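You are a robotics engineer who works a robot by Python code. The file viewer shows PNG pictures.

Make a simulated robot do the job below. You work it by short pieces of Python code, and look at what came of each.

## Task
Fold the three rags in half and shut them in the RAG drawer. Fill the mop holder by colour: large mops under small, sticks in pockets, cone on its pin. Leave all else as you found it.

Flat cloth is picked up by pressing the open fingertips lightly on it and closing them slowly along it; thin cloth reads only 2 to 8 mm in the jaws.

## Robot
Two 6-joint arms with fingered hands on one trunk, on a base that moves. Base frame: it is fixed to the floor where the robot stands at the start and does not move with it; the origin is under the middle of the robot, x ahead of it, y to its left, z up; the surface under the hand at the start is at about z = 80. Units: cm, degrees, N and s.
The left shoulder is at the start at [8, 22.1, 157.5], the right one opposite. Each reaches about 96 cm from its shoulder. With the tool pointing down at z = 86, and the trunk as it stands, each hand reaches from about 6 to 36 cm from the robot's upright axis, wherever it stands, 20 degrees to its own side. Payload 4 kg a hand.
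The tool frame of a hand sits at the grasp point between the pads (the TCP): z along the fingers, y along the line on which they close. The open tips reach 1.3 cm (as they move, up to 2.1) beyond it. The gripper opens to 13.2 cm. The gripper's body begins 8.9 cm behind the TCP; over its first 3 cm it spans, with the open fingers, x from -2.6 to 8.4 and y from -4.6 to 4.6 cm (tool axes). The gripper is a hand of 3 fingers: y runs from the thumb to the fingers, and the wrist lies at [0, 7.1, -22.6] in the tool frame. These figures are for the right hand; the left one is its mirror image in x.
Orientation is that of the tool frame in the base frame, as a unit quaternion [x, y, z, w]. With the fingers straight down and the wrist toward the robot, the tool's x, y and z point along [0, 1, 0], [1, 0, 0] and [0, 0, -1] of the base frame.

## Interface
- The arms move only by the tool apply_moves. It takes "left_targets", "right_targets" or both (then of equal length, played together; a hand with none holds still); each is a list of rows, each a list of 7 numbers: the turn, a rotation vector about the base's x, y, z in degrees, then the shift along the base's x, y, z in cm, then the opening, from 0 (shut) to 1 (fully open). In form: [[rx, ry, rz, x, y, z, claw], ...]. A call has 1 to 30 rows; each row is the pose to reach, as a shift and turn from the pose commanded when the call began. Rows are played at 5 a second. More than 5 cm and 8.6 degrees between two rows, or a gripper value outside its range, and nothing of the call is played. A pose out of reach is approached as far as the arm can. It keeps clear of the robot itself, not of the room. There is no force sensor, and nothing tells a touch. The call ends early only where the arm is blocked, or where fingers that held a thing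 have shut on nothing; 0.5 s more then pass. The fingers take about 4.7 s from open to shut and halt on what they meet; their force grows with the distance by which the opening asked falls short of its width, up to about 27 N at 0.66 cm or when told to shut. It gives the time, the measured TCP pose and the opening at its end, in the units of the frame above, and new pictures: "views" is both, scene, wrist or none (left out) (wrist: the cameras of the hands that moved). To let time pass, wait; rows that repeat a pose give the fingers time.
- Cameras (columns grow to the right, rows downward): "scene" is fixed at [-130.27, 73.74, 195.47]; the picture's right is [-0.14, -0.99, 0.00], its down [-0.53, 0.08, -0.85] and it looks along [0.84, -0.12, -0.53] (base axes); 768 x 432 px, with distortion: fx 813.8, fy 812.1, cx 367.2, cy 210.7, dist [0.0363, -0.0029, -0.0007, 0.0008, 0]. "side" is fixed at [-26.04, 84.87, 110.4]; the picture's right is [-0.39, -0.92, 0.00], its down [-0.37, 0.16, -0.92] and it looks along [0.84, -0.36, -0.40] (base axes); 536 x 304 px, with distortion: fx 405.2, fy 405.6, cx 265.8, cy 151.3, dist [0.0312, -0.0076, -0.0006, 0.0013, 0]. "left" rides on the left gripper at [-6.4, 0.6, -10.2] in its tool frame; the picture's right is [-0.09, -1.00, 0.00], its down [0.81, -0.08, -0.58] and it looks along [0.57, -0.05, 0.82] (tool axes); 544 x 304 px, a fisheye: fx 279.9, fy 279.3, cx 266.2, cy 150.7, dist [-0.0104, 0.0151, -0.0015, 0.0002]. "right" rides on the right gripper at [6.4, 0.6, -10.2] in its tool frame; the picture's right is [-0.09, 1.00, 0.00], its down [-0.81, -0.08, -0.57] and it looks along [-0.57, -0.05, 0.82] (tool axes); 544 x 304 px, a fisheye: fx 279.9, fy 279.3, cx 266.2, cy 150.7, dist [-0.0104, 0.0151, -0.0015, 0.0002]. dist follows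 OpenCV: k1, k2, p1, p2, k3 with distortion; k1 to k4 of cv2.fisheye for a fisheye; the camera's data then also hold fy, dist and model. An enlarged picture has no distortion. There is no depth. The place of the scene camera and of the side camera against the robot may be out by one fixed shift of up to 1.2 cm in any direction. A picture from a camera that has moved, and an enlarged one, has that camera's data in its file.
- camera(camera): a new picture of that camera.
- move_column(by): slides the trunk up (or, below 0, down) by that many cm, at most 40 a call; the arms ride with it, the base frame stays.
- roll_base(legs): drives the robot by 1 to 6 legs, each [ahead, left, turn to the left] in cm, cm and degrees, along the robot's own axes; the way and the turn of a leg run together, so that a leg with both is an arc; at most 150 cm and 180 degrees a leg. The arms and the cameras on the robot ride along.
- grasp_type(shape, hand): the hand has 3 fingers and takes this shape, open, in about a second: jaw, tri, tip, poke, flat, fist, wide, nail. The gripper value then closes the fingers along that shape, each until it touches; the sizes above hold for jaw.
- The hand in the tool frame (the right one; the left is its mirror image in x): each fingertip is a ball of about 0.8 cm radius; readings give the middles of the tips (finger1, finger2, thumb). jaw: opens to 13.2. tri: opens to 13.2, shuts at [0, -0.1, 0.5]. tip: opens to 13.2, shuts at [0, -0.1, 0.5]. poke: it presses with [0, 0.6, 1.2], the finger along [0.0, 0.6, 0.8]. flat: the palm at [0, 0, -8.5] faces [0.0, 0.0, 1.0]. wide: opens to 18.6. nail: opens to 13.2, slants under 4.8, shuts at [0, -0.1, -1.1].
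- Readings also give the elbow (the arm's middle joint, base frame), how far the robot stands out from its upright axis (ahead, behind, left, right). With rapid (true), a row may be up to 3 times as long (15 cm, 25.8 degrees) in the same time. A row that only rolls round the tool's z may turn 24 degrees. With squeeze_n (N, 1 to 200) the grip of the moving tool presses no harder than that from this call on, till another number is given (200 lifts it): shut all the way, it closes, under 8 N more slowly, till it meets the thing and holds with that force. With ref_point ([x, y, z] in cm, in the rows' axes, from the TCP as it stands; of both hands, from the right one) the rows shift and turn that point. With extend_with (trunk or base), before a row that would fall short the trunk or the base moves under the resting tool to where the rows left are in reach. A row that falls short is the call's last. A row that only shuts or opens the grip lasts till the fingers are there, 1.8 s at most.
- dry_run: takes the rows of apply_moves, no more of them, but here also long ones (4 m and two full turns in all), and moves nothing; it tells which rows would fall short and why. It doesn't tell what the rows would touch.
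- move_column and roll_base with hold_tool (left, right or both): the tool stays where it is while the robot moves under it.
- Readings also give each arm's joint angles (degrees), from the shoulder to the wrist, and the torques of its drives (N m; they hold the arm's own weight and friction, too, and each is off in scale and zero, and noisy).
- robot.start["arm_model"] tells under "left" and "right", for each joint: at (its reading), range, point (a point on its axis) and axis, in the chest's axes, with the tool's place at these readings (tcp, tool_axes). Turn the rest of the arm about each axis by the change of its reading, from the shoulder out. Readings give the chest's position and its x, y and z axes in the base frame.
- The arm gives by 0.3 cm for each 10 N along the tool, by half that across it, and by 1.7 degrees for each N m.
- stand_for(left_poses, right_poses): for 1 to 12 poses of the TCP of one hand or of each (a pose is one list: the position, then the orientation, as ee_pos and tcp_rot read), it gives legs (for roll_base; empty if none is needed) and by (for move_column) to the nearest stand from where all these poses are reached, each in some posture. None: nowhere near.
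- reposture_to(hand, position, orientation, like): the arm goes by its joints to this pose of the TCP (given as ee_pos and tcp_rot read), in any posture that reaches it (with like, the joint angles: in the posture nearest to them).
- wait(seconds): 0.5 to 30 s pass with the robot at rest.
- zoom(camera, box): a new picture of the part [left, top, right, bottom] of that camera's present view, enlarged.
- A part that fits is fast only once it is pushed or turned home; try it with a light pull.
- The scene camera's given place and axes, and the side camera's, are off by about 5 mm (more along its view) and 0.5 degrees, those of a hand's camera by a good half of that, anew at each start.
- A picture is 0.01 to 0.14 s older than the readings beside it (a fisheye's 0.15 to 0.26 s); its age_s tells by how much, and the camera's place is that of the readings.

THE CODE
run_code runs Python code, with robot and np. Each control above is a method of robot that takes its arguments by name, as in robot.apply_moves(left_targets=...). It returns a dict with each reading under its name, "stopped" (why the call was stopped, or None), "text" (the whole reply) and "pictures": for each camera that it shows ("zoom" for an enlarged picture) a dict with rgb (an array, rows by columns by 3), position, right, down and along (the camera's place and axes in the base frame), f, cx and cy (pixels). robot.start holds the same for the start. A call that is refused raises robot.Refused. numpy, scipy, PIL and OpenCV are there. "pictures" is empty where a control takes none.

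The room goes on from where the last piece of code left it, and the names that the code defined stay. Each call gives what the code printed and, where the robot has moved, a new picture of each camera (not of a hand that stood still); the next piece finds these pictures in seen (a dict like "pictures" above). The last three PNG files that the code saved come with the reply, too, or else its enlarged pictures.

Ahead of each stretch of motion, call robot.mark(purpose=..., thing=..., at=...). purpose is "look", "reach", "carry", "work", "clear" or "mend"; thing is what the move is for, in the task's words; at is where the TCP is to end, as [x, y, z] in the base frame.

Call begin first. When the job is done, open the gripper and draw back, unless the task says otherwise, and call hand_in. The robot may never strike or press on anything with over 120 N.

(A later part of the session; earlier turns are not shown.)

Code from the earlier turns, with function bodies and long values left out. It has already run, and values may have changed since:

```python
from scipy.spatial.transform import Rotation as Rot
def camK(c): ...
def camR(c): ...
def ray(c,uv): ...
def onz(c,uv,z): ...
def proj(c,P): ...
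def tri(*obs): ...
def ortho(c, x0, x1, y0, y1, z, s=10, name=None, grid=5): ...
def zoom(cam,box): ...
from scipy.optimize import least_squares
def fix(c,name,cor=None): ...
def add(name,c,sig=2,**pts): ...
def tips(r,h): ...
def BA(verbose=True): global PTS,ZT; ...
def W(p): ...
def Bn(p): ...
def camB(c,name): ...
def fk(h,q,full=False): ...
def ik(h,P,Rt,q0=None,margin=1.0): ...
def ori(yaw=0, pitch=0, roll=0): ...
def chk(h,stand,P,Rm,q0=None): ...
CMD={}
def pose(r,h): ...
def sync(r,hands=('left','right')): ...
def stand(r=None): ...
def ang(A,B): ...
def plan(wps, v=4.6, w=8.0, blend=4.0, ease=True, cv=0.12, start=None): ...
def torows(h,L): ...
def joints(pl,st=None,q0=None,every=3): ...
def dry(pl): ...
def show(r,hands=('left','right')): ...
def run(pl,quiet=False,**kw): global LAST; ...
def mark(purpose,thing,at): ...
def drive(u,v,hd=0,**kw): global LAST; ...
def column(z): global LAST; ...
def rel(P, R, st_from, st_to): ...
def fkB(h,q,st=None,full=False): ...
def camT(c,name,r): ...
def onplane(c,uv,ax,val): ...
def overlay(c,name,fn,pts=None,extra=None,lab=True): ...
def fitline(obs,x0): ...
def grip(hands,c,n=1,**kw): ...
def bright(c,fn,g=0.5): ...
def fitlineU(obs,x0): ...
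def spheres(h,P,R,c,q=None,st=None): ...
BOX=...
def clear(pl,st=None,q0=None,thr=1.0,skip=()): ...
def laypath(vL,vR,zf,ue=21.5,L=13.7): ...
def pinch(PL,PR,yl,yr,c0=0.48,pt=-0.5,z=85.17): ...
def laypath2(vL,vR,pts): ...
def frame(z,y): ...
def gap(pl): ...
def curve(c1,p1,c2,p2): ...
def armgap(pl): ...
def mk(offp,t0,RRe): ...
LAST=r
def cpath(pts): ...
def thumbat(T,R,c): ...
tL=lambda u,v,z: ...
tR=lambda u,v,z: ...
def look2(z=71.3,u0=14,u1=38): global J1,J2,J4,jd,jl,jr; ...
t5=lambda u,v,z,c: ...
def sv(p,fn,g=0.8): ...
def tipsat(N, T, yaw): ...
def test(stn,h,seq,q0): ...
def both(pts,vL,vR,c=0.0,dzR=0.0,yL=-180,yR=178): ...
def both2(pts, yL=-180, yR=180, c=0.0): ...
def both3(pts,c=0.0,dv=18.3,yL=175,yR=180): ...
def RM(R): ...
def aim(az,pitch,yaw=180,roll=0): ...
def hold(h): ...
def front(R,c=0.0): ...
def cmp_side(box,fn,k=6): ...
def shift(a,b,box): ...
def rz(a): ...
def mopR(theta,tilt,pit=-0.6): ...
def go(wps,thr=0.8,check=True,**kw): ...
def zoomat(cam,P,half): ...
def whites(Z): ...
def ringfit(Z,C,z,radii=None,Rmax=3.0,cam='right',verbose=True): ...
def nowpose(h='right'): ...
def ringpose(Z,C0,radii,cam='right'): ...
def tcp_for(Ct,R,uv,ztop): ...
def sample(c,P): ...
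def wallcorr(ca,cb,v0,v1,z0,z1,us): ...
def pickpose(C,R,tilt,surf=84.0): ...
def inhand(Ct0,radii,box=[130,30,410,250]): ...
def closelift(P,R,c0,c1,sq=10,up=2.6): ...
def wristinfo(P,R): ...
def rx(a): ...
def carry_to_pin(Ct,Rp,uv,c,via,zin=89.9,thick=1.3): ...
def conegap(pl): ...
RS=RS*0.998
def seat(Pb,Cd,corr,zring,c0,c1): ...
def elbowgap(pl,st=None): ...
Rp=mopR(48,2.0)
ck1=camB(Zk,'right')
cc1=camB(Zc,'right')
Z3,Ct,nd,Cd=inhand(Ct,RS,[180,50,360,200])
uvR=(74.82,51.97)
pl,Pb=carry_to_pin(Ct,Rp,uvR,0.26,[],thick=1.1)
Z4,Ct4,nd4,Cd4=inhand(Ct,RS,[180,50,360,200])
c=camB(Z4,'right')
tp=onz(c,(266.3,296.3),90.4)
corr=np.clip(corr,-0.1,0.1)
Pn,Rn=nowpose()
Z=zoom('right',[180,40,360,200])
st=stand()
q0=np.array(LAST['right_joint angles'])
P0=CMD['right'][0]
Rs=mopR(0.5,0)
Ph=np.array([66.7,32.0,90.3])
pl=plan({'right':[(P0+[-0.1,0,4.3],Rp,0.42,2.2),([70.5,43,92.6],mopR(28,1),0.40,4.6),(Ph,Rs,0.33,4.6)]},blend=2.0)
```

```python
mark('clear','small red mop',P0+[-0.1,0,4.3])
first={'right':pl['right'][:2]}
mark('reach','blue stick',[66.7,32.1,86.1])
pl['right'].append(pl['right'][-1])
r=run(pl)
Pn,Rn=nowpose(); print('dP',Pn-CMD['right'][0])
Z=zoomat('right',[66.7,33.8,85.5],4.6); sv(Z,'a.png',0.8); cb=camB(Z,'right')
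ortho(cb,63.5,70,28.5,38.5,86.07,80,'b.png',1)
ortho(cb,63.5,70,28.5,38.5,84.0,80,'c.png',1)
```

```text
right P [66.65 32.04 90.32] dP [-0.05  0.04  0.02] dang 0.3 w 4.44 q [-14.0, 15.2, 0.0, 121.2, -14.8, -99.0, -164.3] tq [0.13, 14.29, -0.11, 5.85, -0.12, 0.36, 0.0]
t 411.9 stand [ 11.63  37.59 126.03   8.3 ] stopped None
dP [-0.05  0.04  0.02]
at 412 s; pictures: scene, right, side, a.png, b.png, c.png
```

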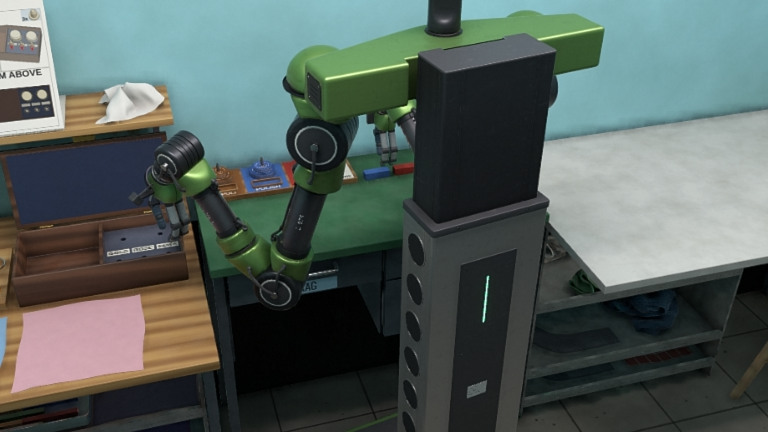

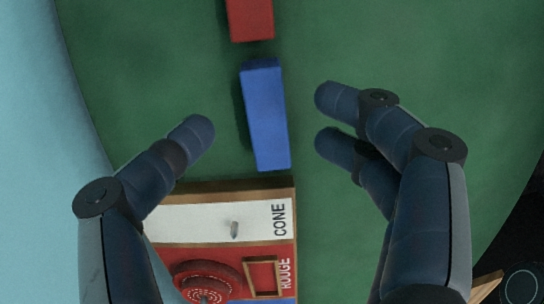

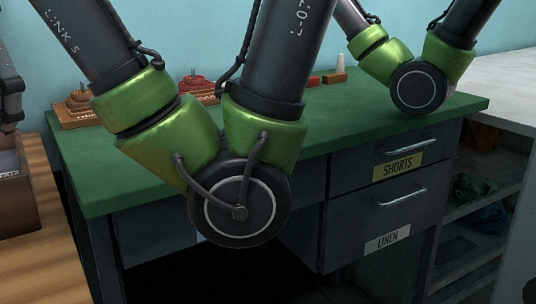

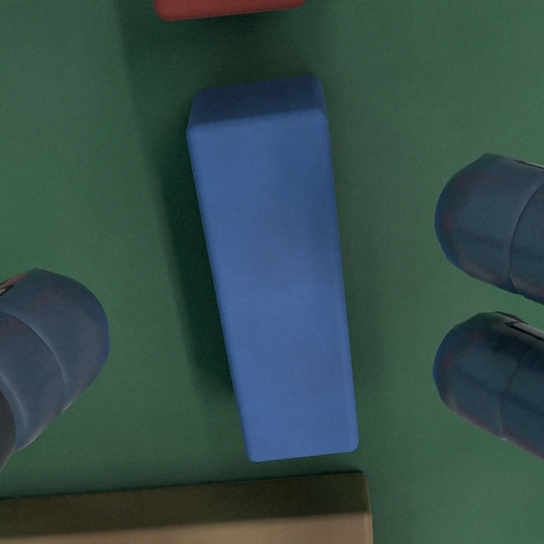

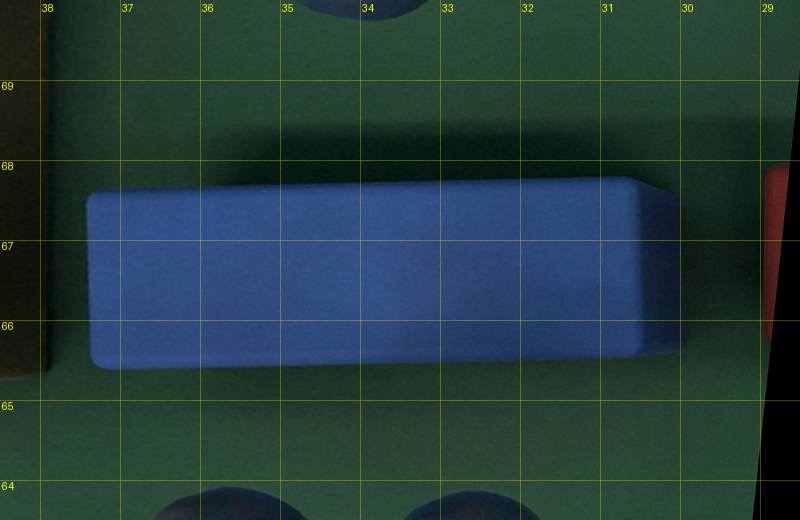

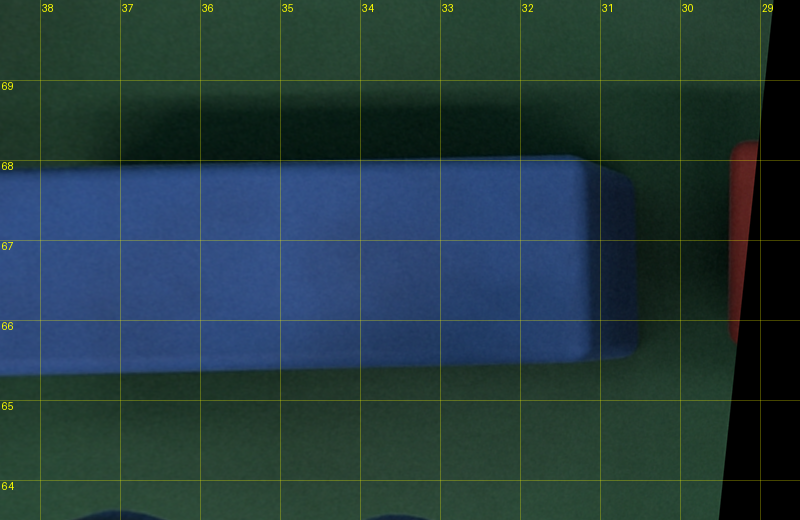

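```python
OFF=np.array([-0.04,0.07,0.02])
Rg=mopR(-1.2,0)
Pg=np.array([66.63,32.26,86.08])-OFF
pl=plan({'right':[(Pg+[0,0,1.6],Rg,0.29,1.6),(Pg,Rg,0.27,1.0)]},blend=1.0); joints(pl); elbowgap(pl)
pl['right'].append(pl['right'][-1])
r=run(pl); print([np.round(Bn(t),2) for t in tips(LAST,'right')])
mark('carry','blue stick',[68.93,62.2,87.9])
r=closelift(Pg,Rg,0.27,0.10,sq=10,up=2.8)
print([np.round(Bn(t),2) for t in tips(LAST,'right')], LAST['right_fingertips'])
Z=zoom('right',[170,50,370,250]); sv(Z,'a.png',0.8); ch=camB(Z,'right')
```

```text
right 5 rows maxerr 0.00 maxstep 2 min [ -14.   11.  118.  -14.  -97. -165.] max [ -14.   15.  120.  -13.  -92. -164.] end [ -14.   11.  118.  -13.  -92. -164.]
elbow gap (1.35, 1, (np.float64(34.1), np.float64(21.6), np.float64(90.4)))
right P [66.64 32.25 86.12] dP [-0.03  0.06  0.06] dang 0.2 w 3.61 q [-13.9, 11.2, 0.0, 118.3, -13.4, -91.9, -163.7] tq [-0.58, 12.58, -0.06, 6.97, -0.17, 0.54, 0.04]
t 413.5 stand [ 11.63  37.59 126.03   8.3 ] stopped None
[array([64.01, 30.99, 85.62]), array([64.02, 33.35, 85.61]), array([69.34, 32.3 , 85.65])]
right P [66.46 32.22 88.95] dP [-0.06  0.03  0.09] dang 0.2 w 2.28 q [-14.0, 13.6, 0.0, 120.7, -13.5, -96.5, -164.7] tq [-0.64, 14.09, -0.13, 6.28, -0.16, 0.39, 0.0]
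t 416.7 stand [ 11.63  37.59 126.03   8.3 ] stopped None
[array([64.56, 30.96, 88.61]), array([64.48, 33.32, 88.49]), array([68.17, 32.21, 88.62])] [[1.23, 1.92, 0.36], [-1.13, 1.96, 0.47], [0.04, -1.71, 0.32]]
at 417 s; pictures: scene, right, side, a.png
```

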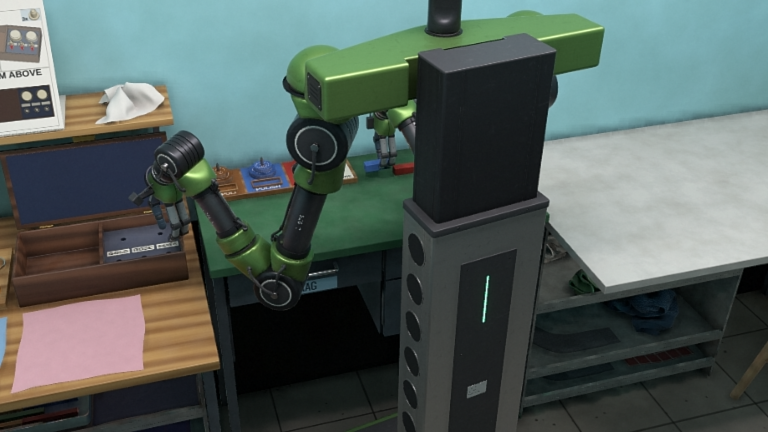

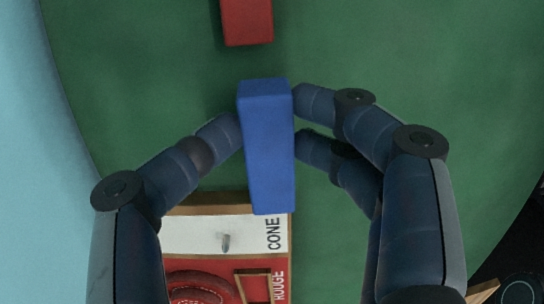

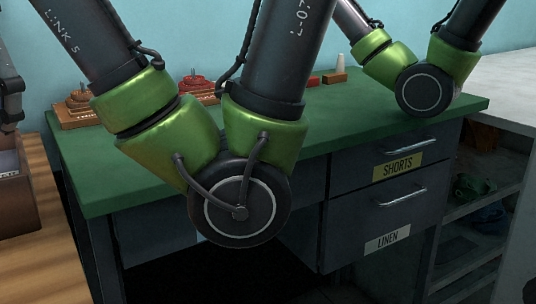

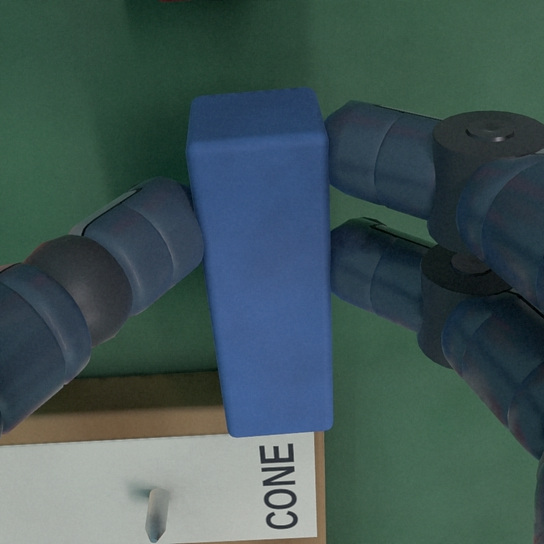

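```python
import cv2
from scipy.spatial import ConvexHull
from scipy.ndimage import map_coordinates, gaussian_filter
from PIL import Image, ImageDraw
def projN(c,X):
    d=X-np.array(c['position']); z=d@np.array(c['along'])
    return np.c_[c['cx']+c['f']*(d@np.array(c['right']))/z, c['cy']+c['f']*(d@np.array(c['down']))/z]
_s=np.array([[np.cos(a)*np.cos(b),np.sin(a)*np.cos(b),np.sin(b)] for a in np.linspace(0,np.pi/2,5) for b in np.linspace(0,np.pi/2,5)])
def boxpts(dim,r=0.16):
    h=np.array(dim)/2-r
    return np.vstack([(h+r*_s)*s for s in [np.array([a,b,c_]) for a in(-1,1) for b in(-1,1) for c_ in(-1,1)]])
def hulld(U,pts):
    H=ConvexHull(U); return (pts@H.equations[:,:2].T+H.equations[:,2]).max(1)
def boxfit(c,C0,R0,dim,free='pose',fn=None,rng=(10,6,4),r=0.16,prior=(0.3,3.0)):
    img=gaussian_filter(c['rgb'].astype(float),(1,1,0)); Hh,Ww=img.shape[:2]
    def model(x):
        if free=='pose': return C0+x[:3],Rot.from_rotvec(np.radians(x[3:6])).as_matrix()@R0,dim
        if free=='flat': return C0+np.array([x[0],x[1],0]),Rot.from_rotvec(np.radians([0,0,x[2]])).as_matrix()@R0,dim
        d=np.array(dim)+x[3:6]; return C0+np.array([x[0],x[1],x[5]/2]),Rot.from_rotvec(np.radians([0,0,x[2]])).as_matrix()@R0,d
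    def U(x):
        C,R,d=model(x); return projN(c,C+boxpts(d,r)@R.T)
    x=np.zeros(6)
    for g in rng:
        u=U(x); H=ConvexHull(u); V=u[H.vertices]; E=[]
        for a,b in zip(V,np.roll(V,-1,0)):
            L=np.linalg.norm(b-a)
            if L<15: continue
            t=(b-a)/L; n=np.array([t[1],-t[0]])
            for s in np.arange(3,L-3,4):
                p=a+t*s
                if not(g+2<p[0]<Ww-g-2 and g+2<p[1]<Hh-g-2): continue
                ss=np.arange(-g,g+.01,.25); Q=p+ss[:,None]*n
                pr=np.stack([map_coordinates(img[...,k],[Q[:,1],Q[:,0]],order=1) for k in range(3)],1)
                gr=np.linalg.norm(np.gradient(pr,axis=0),axis=1); gr=np.convolve(gr,np.ones(5)/5,'same'); k=gr.argmax()
                if gr[k]>0.6 and 1<k<len(ss)-2: E.append(Q[k])
        E=np.array(E)
        w=np.r_[[1/prior[0]]*3,[1/prior[1]]*3]*0.5 if free=='pose' else np.full(6,0.05)
        f=least_squares(lambda x:np.r_[hulld(U(x),E),x*w],x,loss='cauchy',f_scale=0.6,diff_step=None); x=f.x
    res=hulld(U(x),E); C,R,d=model(x)
    print('box C',np.round(C,2),'rot',np.round(np.degrees(Rot.from_matrix(R).as_rotvec()),1),'dim',np.round(d,2),'n',len(E),'med',round(np.median(abs(res)),2))
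    if fn:
        im=Image.fromarray(c['rgb']).copy(); dr=ImageDraw.Draw(im); u=U(x); V=u[ConvexHull(u).vertices]
        dr.line([tuple(p) for p in V]+[tuple(V[0])],fill=(255,255,0))
        for p,e in zip(E,res): dr.point(tuple(p),fill=(255,0,0) if abs(e)>1.2 else (0,255,0))
        im.save(fn)
    return C,R,d
Cb,Rb,DIM=boxfit(cb,np.array([66.59,33.96,85.05]),rz(1.4) if np.shape(rz(1.4))==(3,3) else None,[2.22,6.95,2.1],free='dim',fn='a.png')
Pn,Rn=nowpose()
C1,R1,_=boxfit(ch,Cb+Pn-(Pg+OFF)+[-0.1,0,0],Rb,DIM,fn='b.png',rng=(14,8,4))
print(Rn.T@(C1-Pn))
```

```text
box C [66.59 33.95 85.09] rot [0.  0.  1.4] dim [2.27 6.89 2.18] n 227 med 0.01
box C [66.31 33.91 87.82] rot [-0.7 -1.6 -0.1] dim [2.27 6.89 2.18] n 208 med 0.25
[-1.69  0.11  1.12]
at 417 s; pictures: a.png, b.png
```

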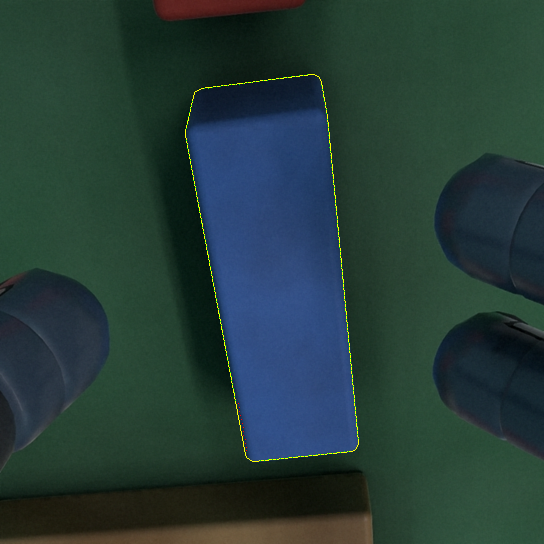

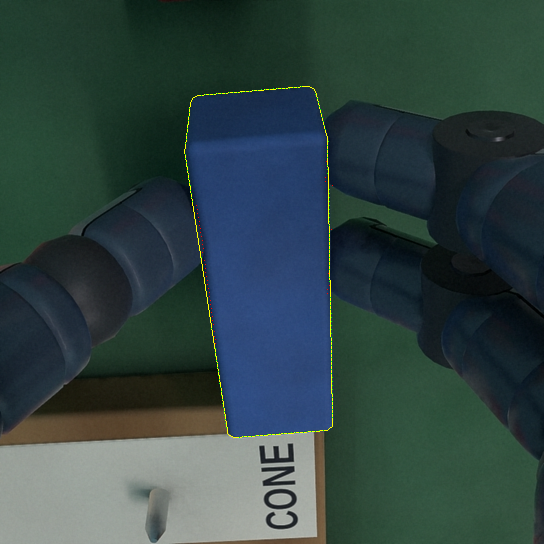

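```python
def holdrel(C,R):
    Pn,Rn=nowpose(); return Rn.T@(C-Pn), Rn.T@R
def tcp_box(rel,C,yaw,keep=0.5):
    # tool pose that puts the held box at C, level, with this yaw (deg, CCW)
    R=rz(yaw)@rel[1].T
    return np.array(C,float)-R@rel[0],R
rel=holdrel(C1,R1)
# the roll about the long axis is only weakly seen: take half of it
Rl=Rot.from_rotvec(np.radians([-0.5,-0.6,-0.1])).as_matrix(); rel=holdrel(C1,Rl)
Pp,Rp=tcp_box(rel,[68.91,63.86,87.55+1.09],-0.55); print(Pp, np.degrees(Rot.from_matrix(Rp@mopR(0,0).T).as_rotvec()))
Pp=Pp-OFF
pl=plan({'right':[([66.9,35,90.5],Rg,0.10,3.0),([68.5,56,90.6],Rp,0.10,4.6),(Pp,Rp,0.10,3.5)]},blend=4)
BOX.pop('sB',None)
clear(pl,thr=1.2); joints(pl); elbowgap(pl); print([np.round(p[0],1) for p in pl['right']])
pl['right'].append(pl['right'][-1])
r=run(pl)
Z=zoom('right',[170,20,370,220]); sv(Z,'a.png',0.8); ch=camB(Z,'right')
Pn,Rn=nowpose()
C2,R2,_=boxfit(ch,Pn+Rn@rel[0],Rn@rel[1],DIM,fn='b.png',rng=(8,5,4)); print(Rn.T@(C2-Pn))
ortho(ch,66,72,58.5,68.5,86.3,80,'c.png',1)
```

```text
[69.06 62.16 89.75] [0.39 0.49 0.59]
right near: {('elbow', 'top'): (-0.0, 0)}
right 9 rows maxerr 0.00 maxstep 8 min [ -40.   15.   75.  -28.  -98. -164.] max [ -16.   41.  119.  -14.  -88. -138.] end [ -40.   41.   75.  -28.  -88. -138.]
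elbow gap (1.62, 0, (np.float64(35.2), np.float64(22.5), np.float64(90.9)))
[array([66.7, 33.6, 89.7]), array([67.1, 37.1, 90.5]), array([67.4, 41.5, 90.5]), array([67.7, 46.1, 90.6]), array([68.1, 50.6, 90.6]), array([68.4, 55. , 90.5]), array([68.8, 58.8, 90.2]), array([69. , 61.1, 89.9]), array([69.1, 62.1, 89.7])]
right P [69.04 62.2  89.73] dP [-0.06  0.11  0.  ] dang 0.1 w 2.25 q [-40.2, 41.3, 0.0, 75.9, -27.7, -88.7, -138.1] tq [-0.35, 22.49, -0.05, 7.45, -0.31, 0.43, 0.03]
t 419.0 stand [ 11.63  37.59 126.03   8.3 ] stopped None
box C [68.89 63.9  88.61] rot [-0.4 -1.  -0.6] dim [2.27 6.89 2.18] n 202 med 0.24
[-1.69  0.11  1.13]
at 419 s; pictures: scene, right, side, a.png, b.png, c.png
```

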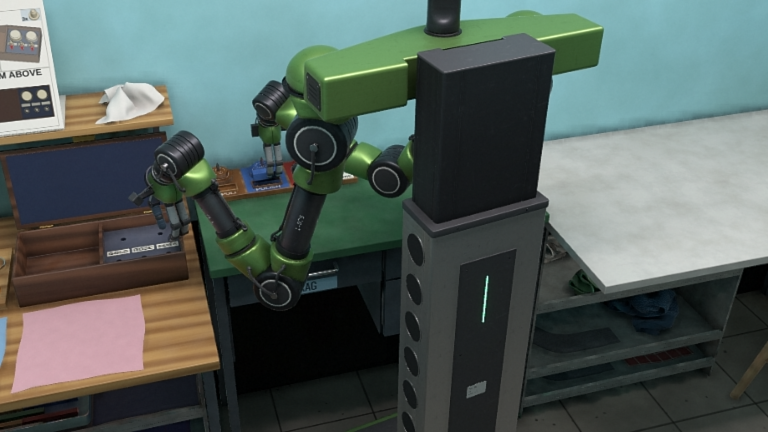

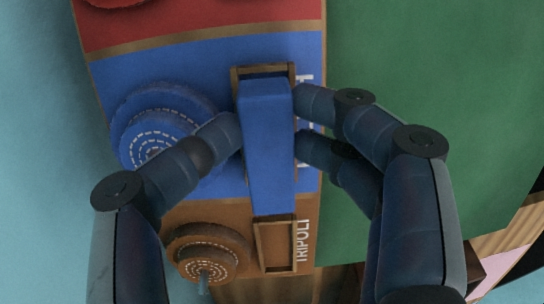

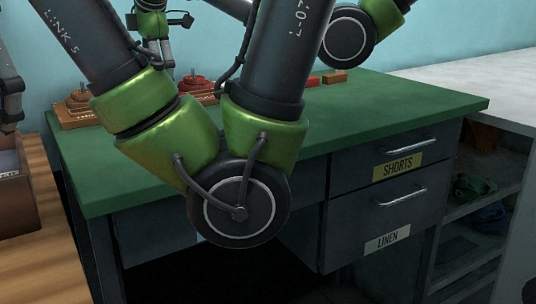

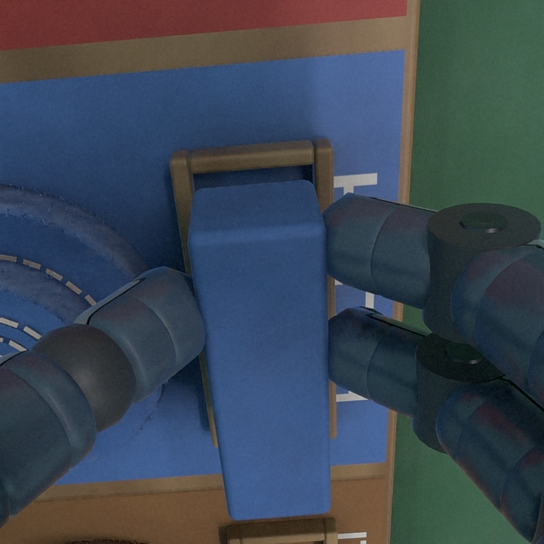

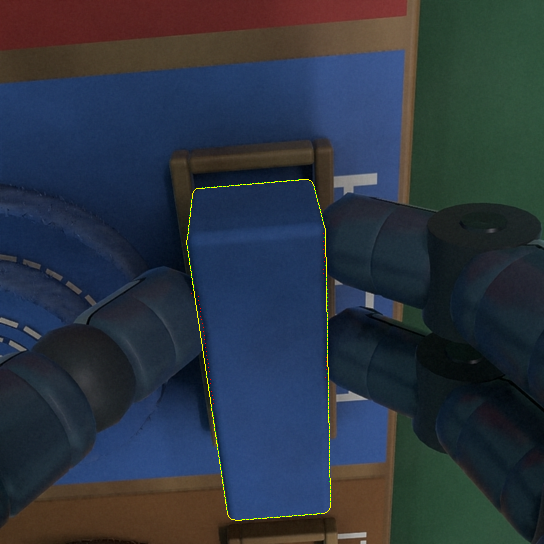

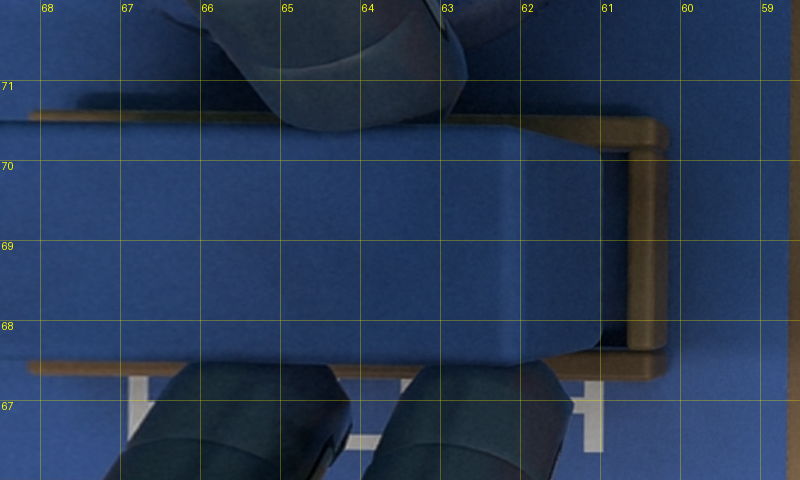

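```python
Z=zoom('right',[100,0,400,300]); cw=camB(Z,'right'); print(cw['position'])
ortho(cw,65,80,54,82,85.6,36,'a.png',1)
Z=zoom('right',[150,195,330,304]); c2=camB(Z,'right'); sv(Z,'b.png',0.7)
ortho(c2,66,72,70.5,80.5,86.3,80,'c.png',1)
print(proj(c2,[75.02,75.6,90.4]))
```

```text
[68.55 55.98 99.65]
[170.85 394.57]
at 419 s; pictures: a.png, b.png, c.png
```

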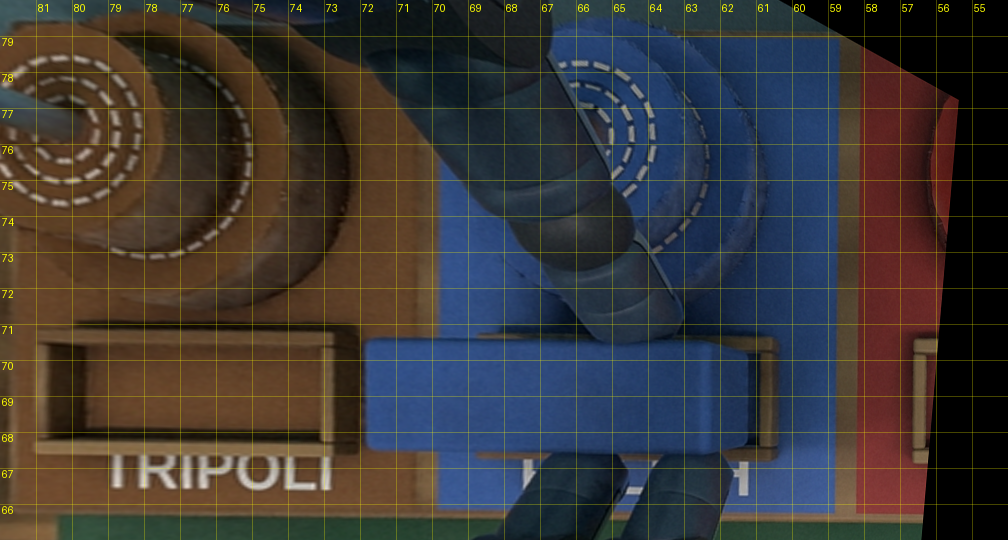

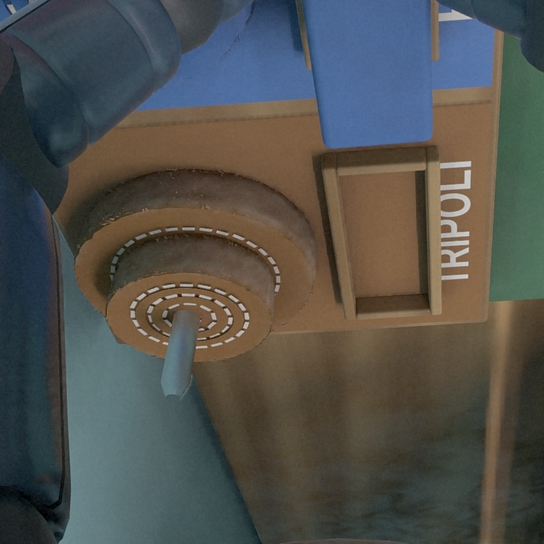

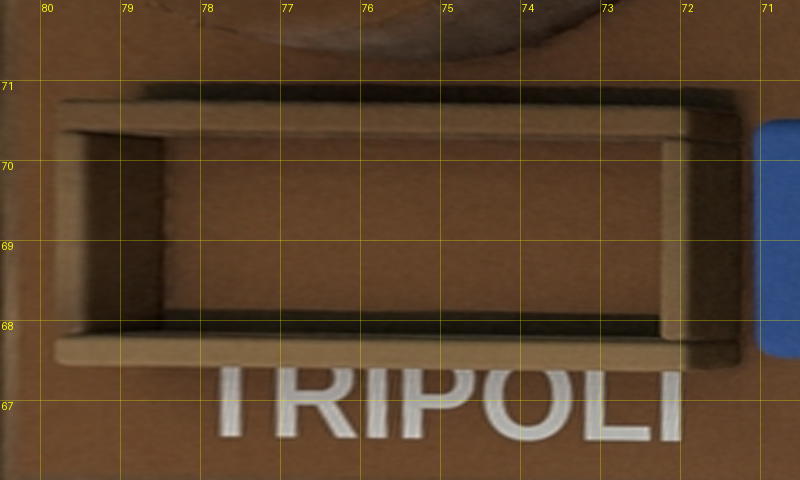

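```python
r=robot.camera(camera='right'); p=r['pictures']['right']; print({k:v for k,v in p.items() if k!='rgb'})
Z=zoom('right',[180,0,340,90]); c3=camB(Z,'right'); ortho(c3,65,72,54,62,86.17,80,'a.png',1)
print(cb['position'], ck1['position'])
ortho(cb,63,73,36,44,85.6,60,'b.png',1)
Z=zoom('right',[100,70,240,210]); Cs,ns=ringpose(Z,np.array([74.95,64.25,88.05]),RS)
Z=zoom('right',[165,245,245,304]); Cs,ns=ringpose(Z,np.array([75.0,76.06,88.05]),RS); sv(Z,'c.png',0.8); c4=camB(Z,'right'); print(proj(c4,[75.02,75.6,90.4]),proj(c4,[75.02,76.05,90.4]))
```

```text
{'position': array([59.07, 65.92, 99.87]), 'right': array([-1.  , -0.07,  0.02]), 'down': array([-0.05,  0.81,  0.58]), 'along': array([-0.06,  0.58, -0.82]), 'f': 279.9, 'cx': 266.2, 'cy': 150.7, 'fy': 279.3, 'dist': array([-0.01,  0.02, -0.  ,  0.  ]), 'model': 'fisheye', 'age_s': 0.252}
[ 65.94  25.94 100.31] [ 68.05  42.25 103.04]
ring centre [74.76 64.05 88.23] tilt deg [0.6 0.8] n 21 rms 0.017
ring centre [75.04 76.07 88.01] tilt deg [-0.3 -0.5] n 42 rms 0.013
[261.03 398.38] [269.57 415.75]
at 419 s; pictures: a.png, b.png, c.png
```

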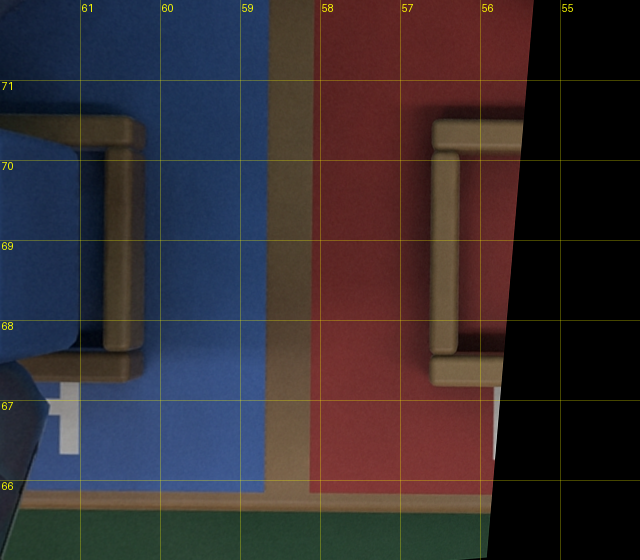

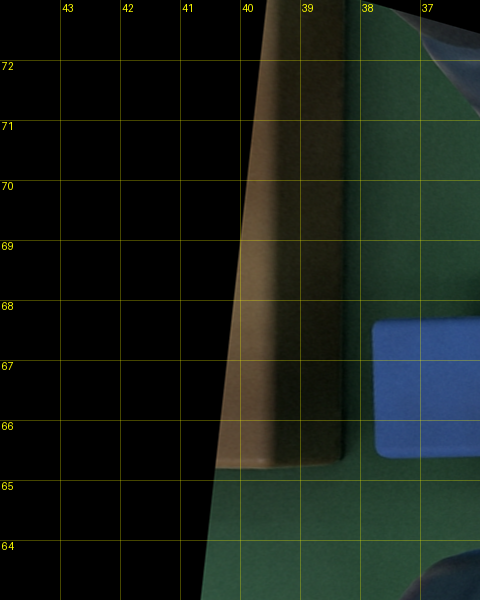

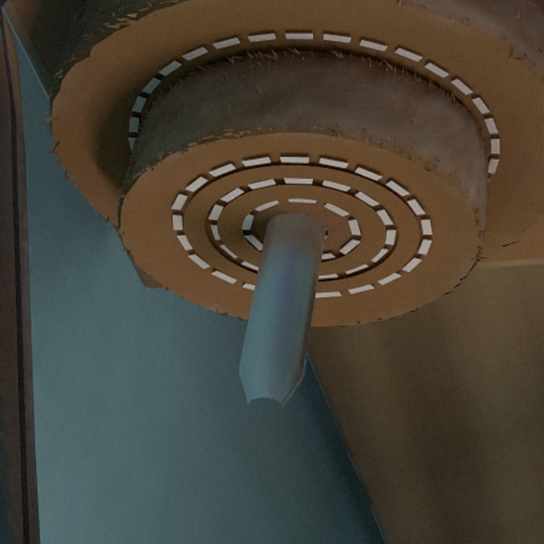

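```python
LAST=robot.wait(seconds=0.5)
Z=zoom('right',[170,20,370,220]); sv(Z,'a.png',0.8); ch=camB(Z,'right')
Pn,Rn=nowpose(); print(Pn,Pn-CMD['right'][0])
C2,R2,_=boxfit(ch,Pn+Rn@rel[0],Rn@rel[1],DIM,rng=(8,5,4)); print(Rn.T@(C2-Pn))
ortho(ch,66,72,58.5,68.5,86.17,80,'b.png',1)
Z=zoom('right',[150,195,330,304]); c2=camB(Z,'right')
ortho(c2,66,72,70.5,80.5,86.17,80,'c.png',1)
```

```text
[69.06 62.19 89.72] [-0.04  0.1  -0.01]
box C [68.9  63.89 88.61] rot [-0.2 -1.1 -0.6] dim [2.27 6.89 2.18] n 200 med 0.26
[-1.69  0.11  1.13]
at 419 s; pictures: scene, side, a.png, b.png, c.png
```

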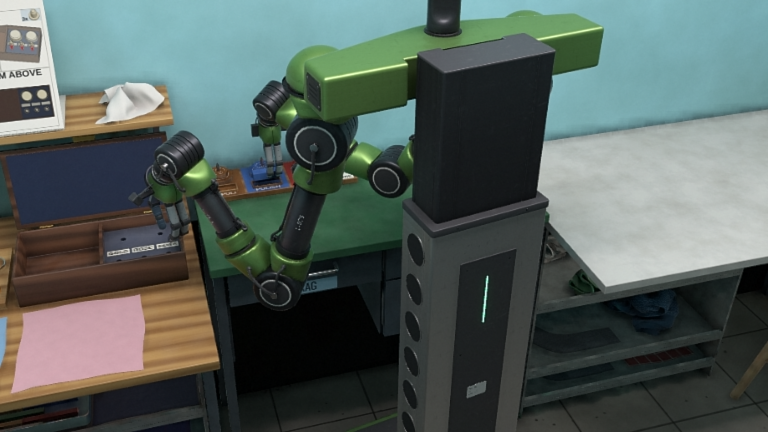

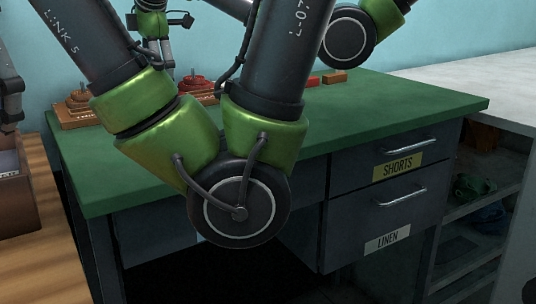

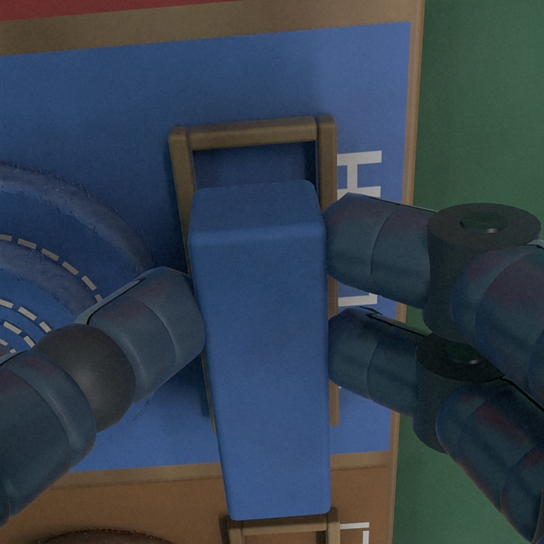

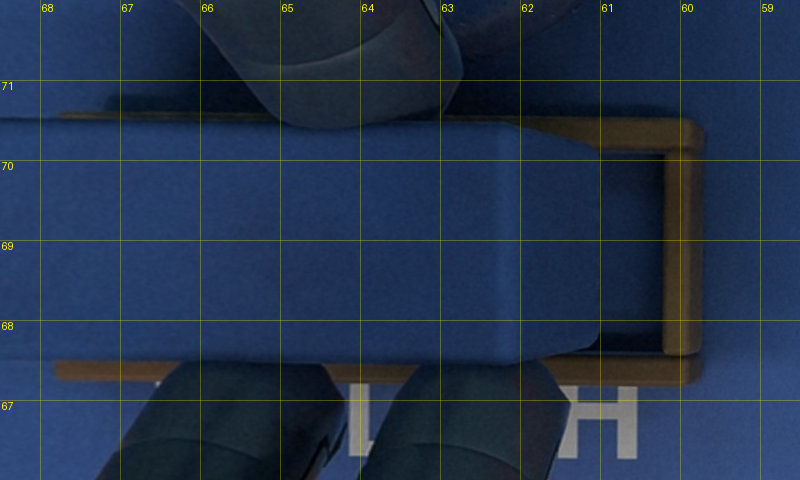

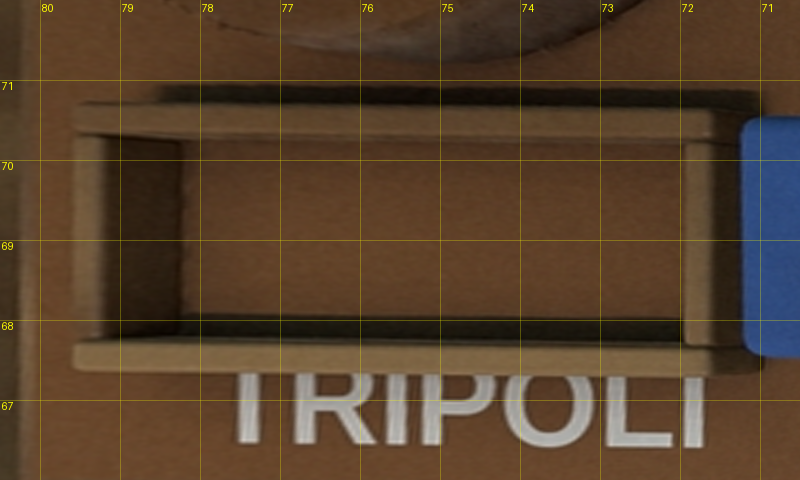

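```python
def lower(d,step=0.55):
    P0=CMD['right'][0].copy(); R=CMD['right'][1]; c=CMD['right'][2]; d=np.array(d,float)
    n=max(2,int(np.ceil(abs(d[2])/step)))
    rows=[(P0+np.r_[d[:2],d[2]*(i+1)/n],R,c) for i in range(n)]
    return run({'right':rows+[rows[-1]]})
r=lower([-0.01,-0.05,-1.84])
Z=zoom('right',[170,40,370,240]); sv(Z,'a.png',0.7); ch=camB(Z,'right')
Pn,Rn=nowpose(); print([np.round(Bn(t),2) for t in tips(LAST,'right')],LAST['right_fingertips'])
Zs=zoomat('scene',[68.9,63.8,87],7); sv(Zs,'b.png',0.8)
```

```text
right P [69.06 62.08 87.93] dP [-0.03  0.04  0.04] dang 0.0 w 2.19 q [-40.1, 40.1, 0.0, 74.9, -27.7, -86.6, -137.1] tq [0.07, 22.39, -0.08, 7.01, -0.34, 0.5, 0.06]
t 420.7 stand [ 11.63  37.59 126.04   8.3 ] stopped None
[array([67.14, 60.83, 87.6 ]), array([67.28, 63.25, 87.45]), array([70.76, 62.06, 87.58])] [[1.23, 1.92, 0.36], [-1.18, 1.76, 0.52], [0.04, -1.71, 0.32]]
at 421 s; pictures: scene, right, side, a.png, b.png
```

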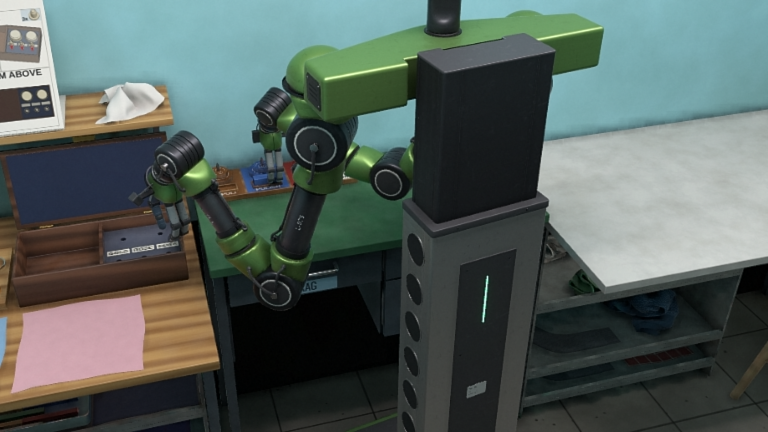

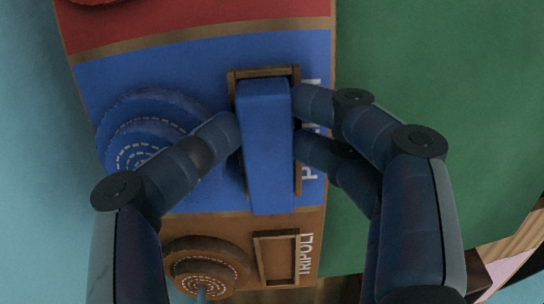

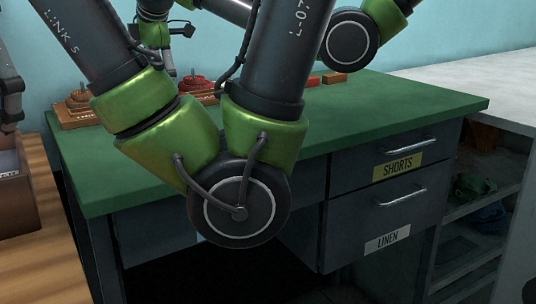

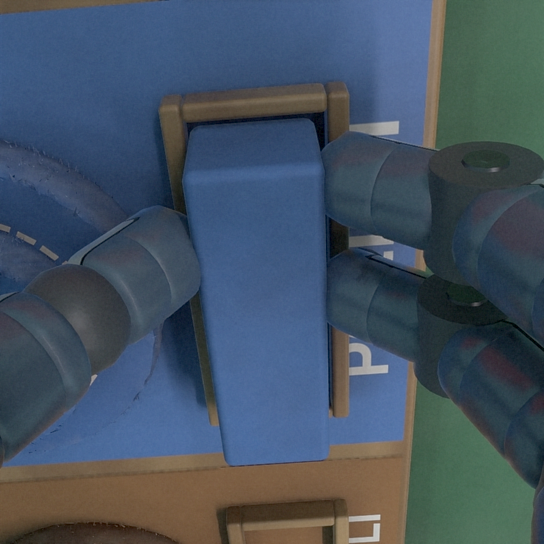

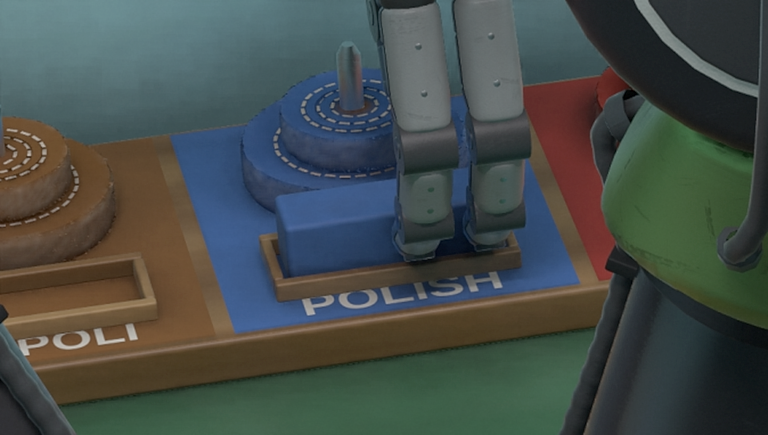

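```python
C3,R3,_=boxfit(ch,Pn+Rn@rel[0],Rn@rel[1],DIM,rng=(8,5,4))
def release(c1=0.225,du=-0.12,dz=-0.06):
    P0=CMD['right'][0].copy(); R=CMD['right'][1]
    rows=[(P0+[0,0,dz],R,0.15),(P0+[du*0.5,0,dz],R,0.19),(P0+[du,0,dz],R,c1),(P0+[du,0,dz],R,c1)]
    return run({'right':rows})
mark('clear','blue stick',CMD['right'][0]+[0,0,3])
r=release()
Z=zoom('right',[170,40,370,240]); sv(Z,'a.png',0.7); ch=camB(Z,'right')
C3,R3,_=boxfit(ch,np.array([68.89,63.84,86.69]),rz(-0.55),DIM,rng=(8,5,4),fn='c.png')
print([np.round(Bn(t),2) for t in tips(LAST,'right')],LAST['right_fingertips'])
Zs=zoomat('scene',[68.9,63.8,87],7); sv(Zs,'b.png',0.8)
```

```text
box C [68.96 63.78 86.79] rot [-0.2  0.3 -0.7] dim [2.27 6.89 2.18] n 206 med 0.26
right P [68.92 62.07 87.85] dP [-0.04  0.03  0.02] dang 0.0 w 2.83 q [-40.2, 39.9, 0.0, 75.0, -27.7, -86.7, -137.1] tq [0.41, 22.89, -0.13, 7.72, -0.56, 0.75, 0.04]
t 422.2 stand [ 11.63  37.59 126.03   8.3 ] stopped None
box C [68.84 63.82 86.65] rot [-0.4 -0.2 -1.2] dim [2.27 6.89 2.18] n 204 med 0.24
[array([66.82, 60.83, 87.32]), array([66.7 , 63.31, 87.45]), array([70.9 , 62.14, 87.56])] [[1.22, 2.11, 0.56], [-1.26, 2.2, 0.45], [-0.05, -1.98, 0.25]]
at 422 s; pictures: scene, right, side, a.png, c.png, b.png
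```

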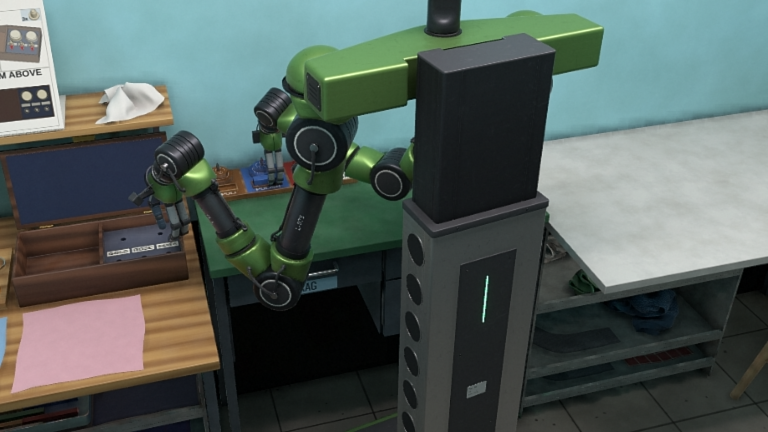

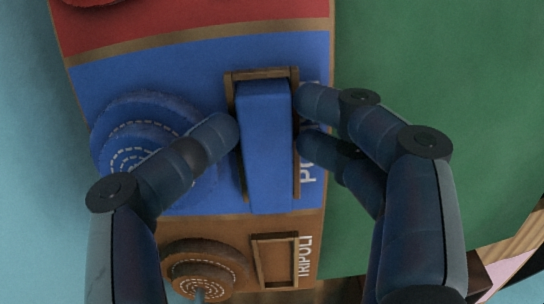

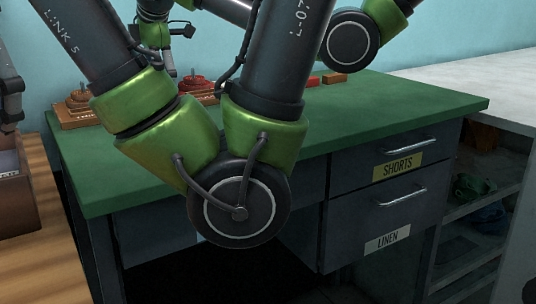

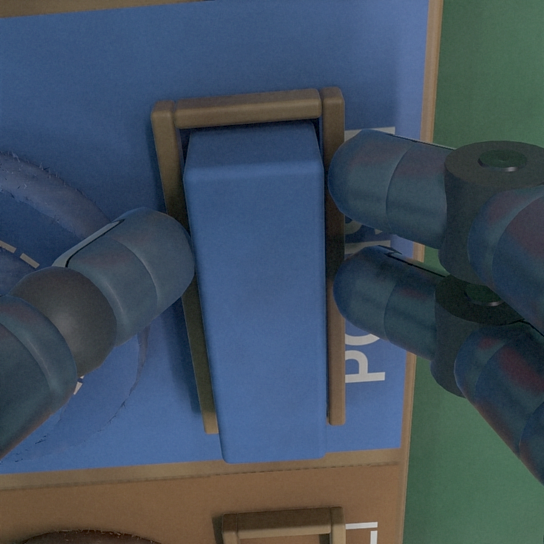

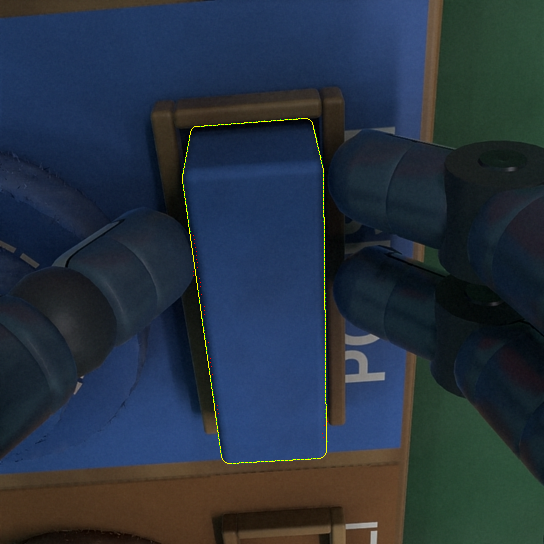

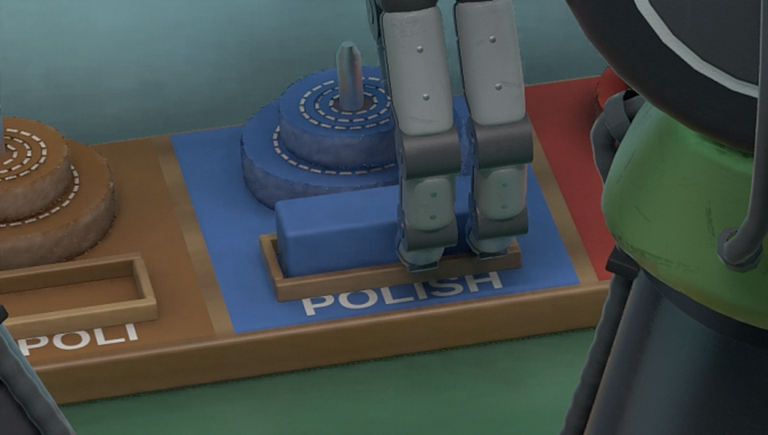

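```python
BOX['sB']=([67.7,60.35,85.5],[70.0,67.3,87.76])
P0=CMD['right'][0].copy(); R0=CMD['right'][1]
Rs=mopR(5,0); Ph=np.array([67.0,23.6,89.8])
pl=plan({'right':[(P0+[0,0,2.9],R0,0.225,1.5),([68.5,52,91.0],R0,0.27,4.6),([67.3,30,90.6],mopR(4,0),0.33,4.6),(Ph,Rs,0.33,3.5)]},blend=1.5)
clear(pl,thr=1.0); joints(pl); elbowgap(pl); print([np.round(p[0],1) for p in pl['right']])
print(dry(pl))
```

```text
right near: {('tip', 'sB'): (0.3, 0), ('wrist', 'wall'): (0.7, 26)}
right 30 rows maxerr 42.38 maxstep 19 min [ -40.   24.   75.  -28. -114. -171.] max [   6.   51.  146.  163.  -87. -138.] end [  -0.   51.  146.  163. -114. -171.]
elbow gap (4.13, 10, (np.float64(38.1), np.float64(28.1), np.float64(93.5)))
[array([69. , 62. , 88.6]), array([69. , 61.9, 90.1]), array([68.8, 59.4, 90.8]), array([68.6, 54.9, 90.9]), array([68.5, 51.9, 91. ]), array([68.4, 50.7, 91. ]), array([68.4, 49.7, 91. ]), array([68.3, 48.7, 90.9]), array([68.3, 47.7, 90.9]), array([68.2, 46.8, 90.9]), array([68.2, 45.8, 90.9]), array([68.1, 44.8, 90.9]), array([68.1, 43.8, 90.9]), array([68. , 42.8, 90.8]), array([67.9, 41.9, 90.8]), array([67.9, 40.9, 90.8]), array([67.8, 39.9, 90.8]), array([67.8, 38.9, 90.8]), array([67.7, 37.9, 90.7]), array([67.7, 37. , 90.7]), array([67.6, 36. , 90.7]), array([67.6, 35. , 90.7]), array([67.5, 34. , 90.7]), array([67.5, 33. , 90.7]), array([67.4, 32.1, 90.6]), array([67.4, 31.1, 90.6]), array([67.3, 29.7, 90.5]), array([67.2, 26.9, 90.2]), array([67. , 24.6, 89.9]), array([67. , 23.6, 89.8])]
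right hand would fall short: row 9, 10, 11, 12, 13, 14, 15, 16, 17, 18, 19, 20, 21, 22, 23, 24, 25, 26, 27, 28, 29, 30 (row 9: joint 6 at its end (1 is at the shoulder); short by 1.1 cm and 8.0 degrees; no clear posture reaches the last pose from here; it does with the base 21.2 cm ahead and -21.2 to the left and the trunk moved by 30.0; with extend_with the robot looks for a place from which the rows are in reach)
right fingertips at the last pose, as now bent (base frame): [[64.4, 35.3, 89.4], [64.7, 33.0, 89.4], [60.4, 33.8, 89.5]]
None
at 422 s; pictures: scene, side
```

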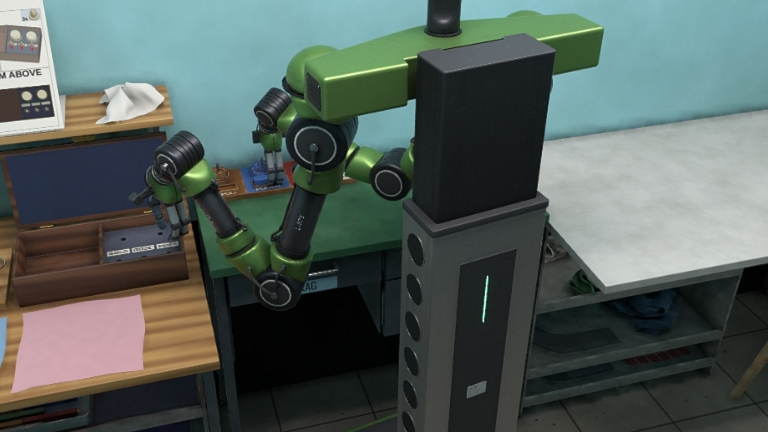

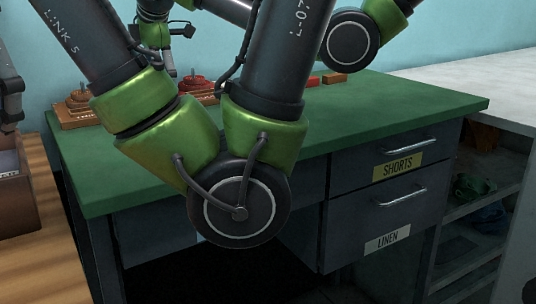

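```python
import types
used={}
for n,f in list(globals().items()):
    if isinstance(f,types.FunctionType) and f.__globals__ is globals():
        def names(co):
            s=set(co.co_names)
            for k in co.co_consts:
                if isinstance(k,types.CodeType): s|=names(k)
            return s
        for g in names(f.__code__):
            if g in globals() and not callable(globals()[g]) and not isinstance(globals()[g],types.ModuleType): used.setdefault(g,[]).append(n)
print({k:v[:4] for k,v in used.items()})
print(np.round(Rg,3))
```

```text
{'T': ['proj', 'fix', 'fk', 'ik'], 'robot': ['zoom', 'dry', 'run', 'mark'], 'COR': ['fix', 'BA'], 'OBS': ['add', 'BA'], 'ZT': ['BA'], 'PTS': ['BA', 'overlay'], 'PLANE': ['BA'], 'KNOWN': ['BA'], 'RB': ['W', 'Bn'], 'AM': ['fk', 'ik'], 'IDX': ['ik', 'joints'], 'R0': ['ori'], 'RBm': ['pose', 'torows'], 'CMD': ['sync', 'plan', 'torows', 'show'], 'TH': ['stand'], 'LAST': ['stand', 'joints', 'run', 'drive'], 'BOX': ['clear', 'elbowgap'], 'st': ['armgap'], 'ss': ['mk'], 'qb': ['mk'], 'RR0': ['mk'], 'qa': ['mk'], 'RLs': ['tL'], 'RRs': ['tR'], 'J1': ['look2'], 'J4': ['look2'], 'jd': ['look2'], 'J2': ['look2'], 'jl': ['look2'], 'jr': ['look2'], 'R5': ['t5'], 'OFF': ['pickpose', 'carry_to_pin', 'conegap'], 'q0': ['wristinfo'], 'CONE': ['conegap'], 'Rp': ['seat'], '_s': ['boxpts'], 'roll': ['boxfit']}
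[[ 0.02 -1.   -0.01]
 [-1.   -0.02 -0.  ]
 [ 0.    0.01 -1.  ]]
at 422 s; pictures: none, as the robot has not moved
```

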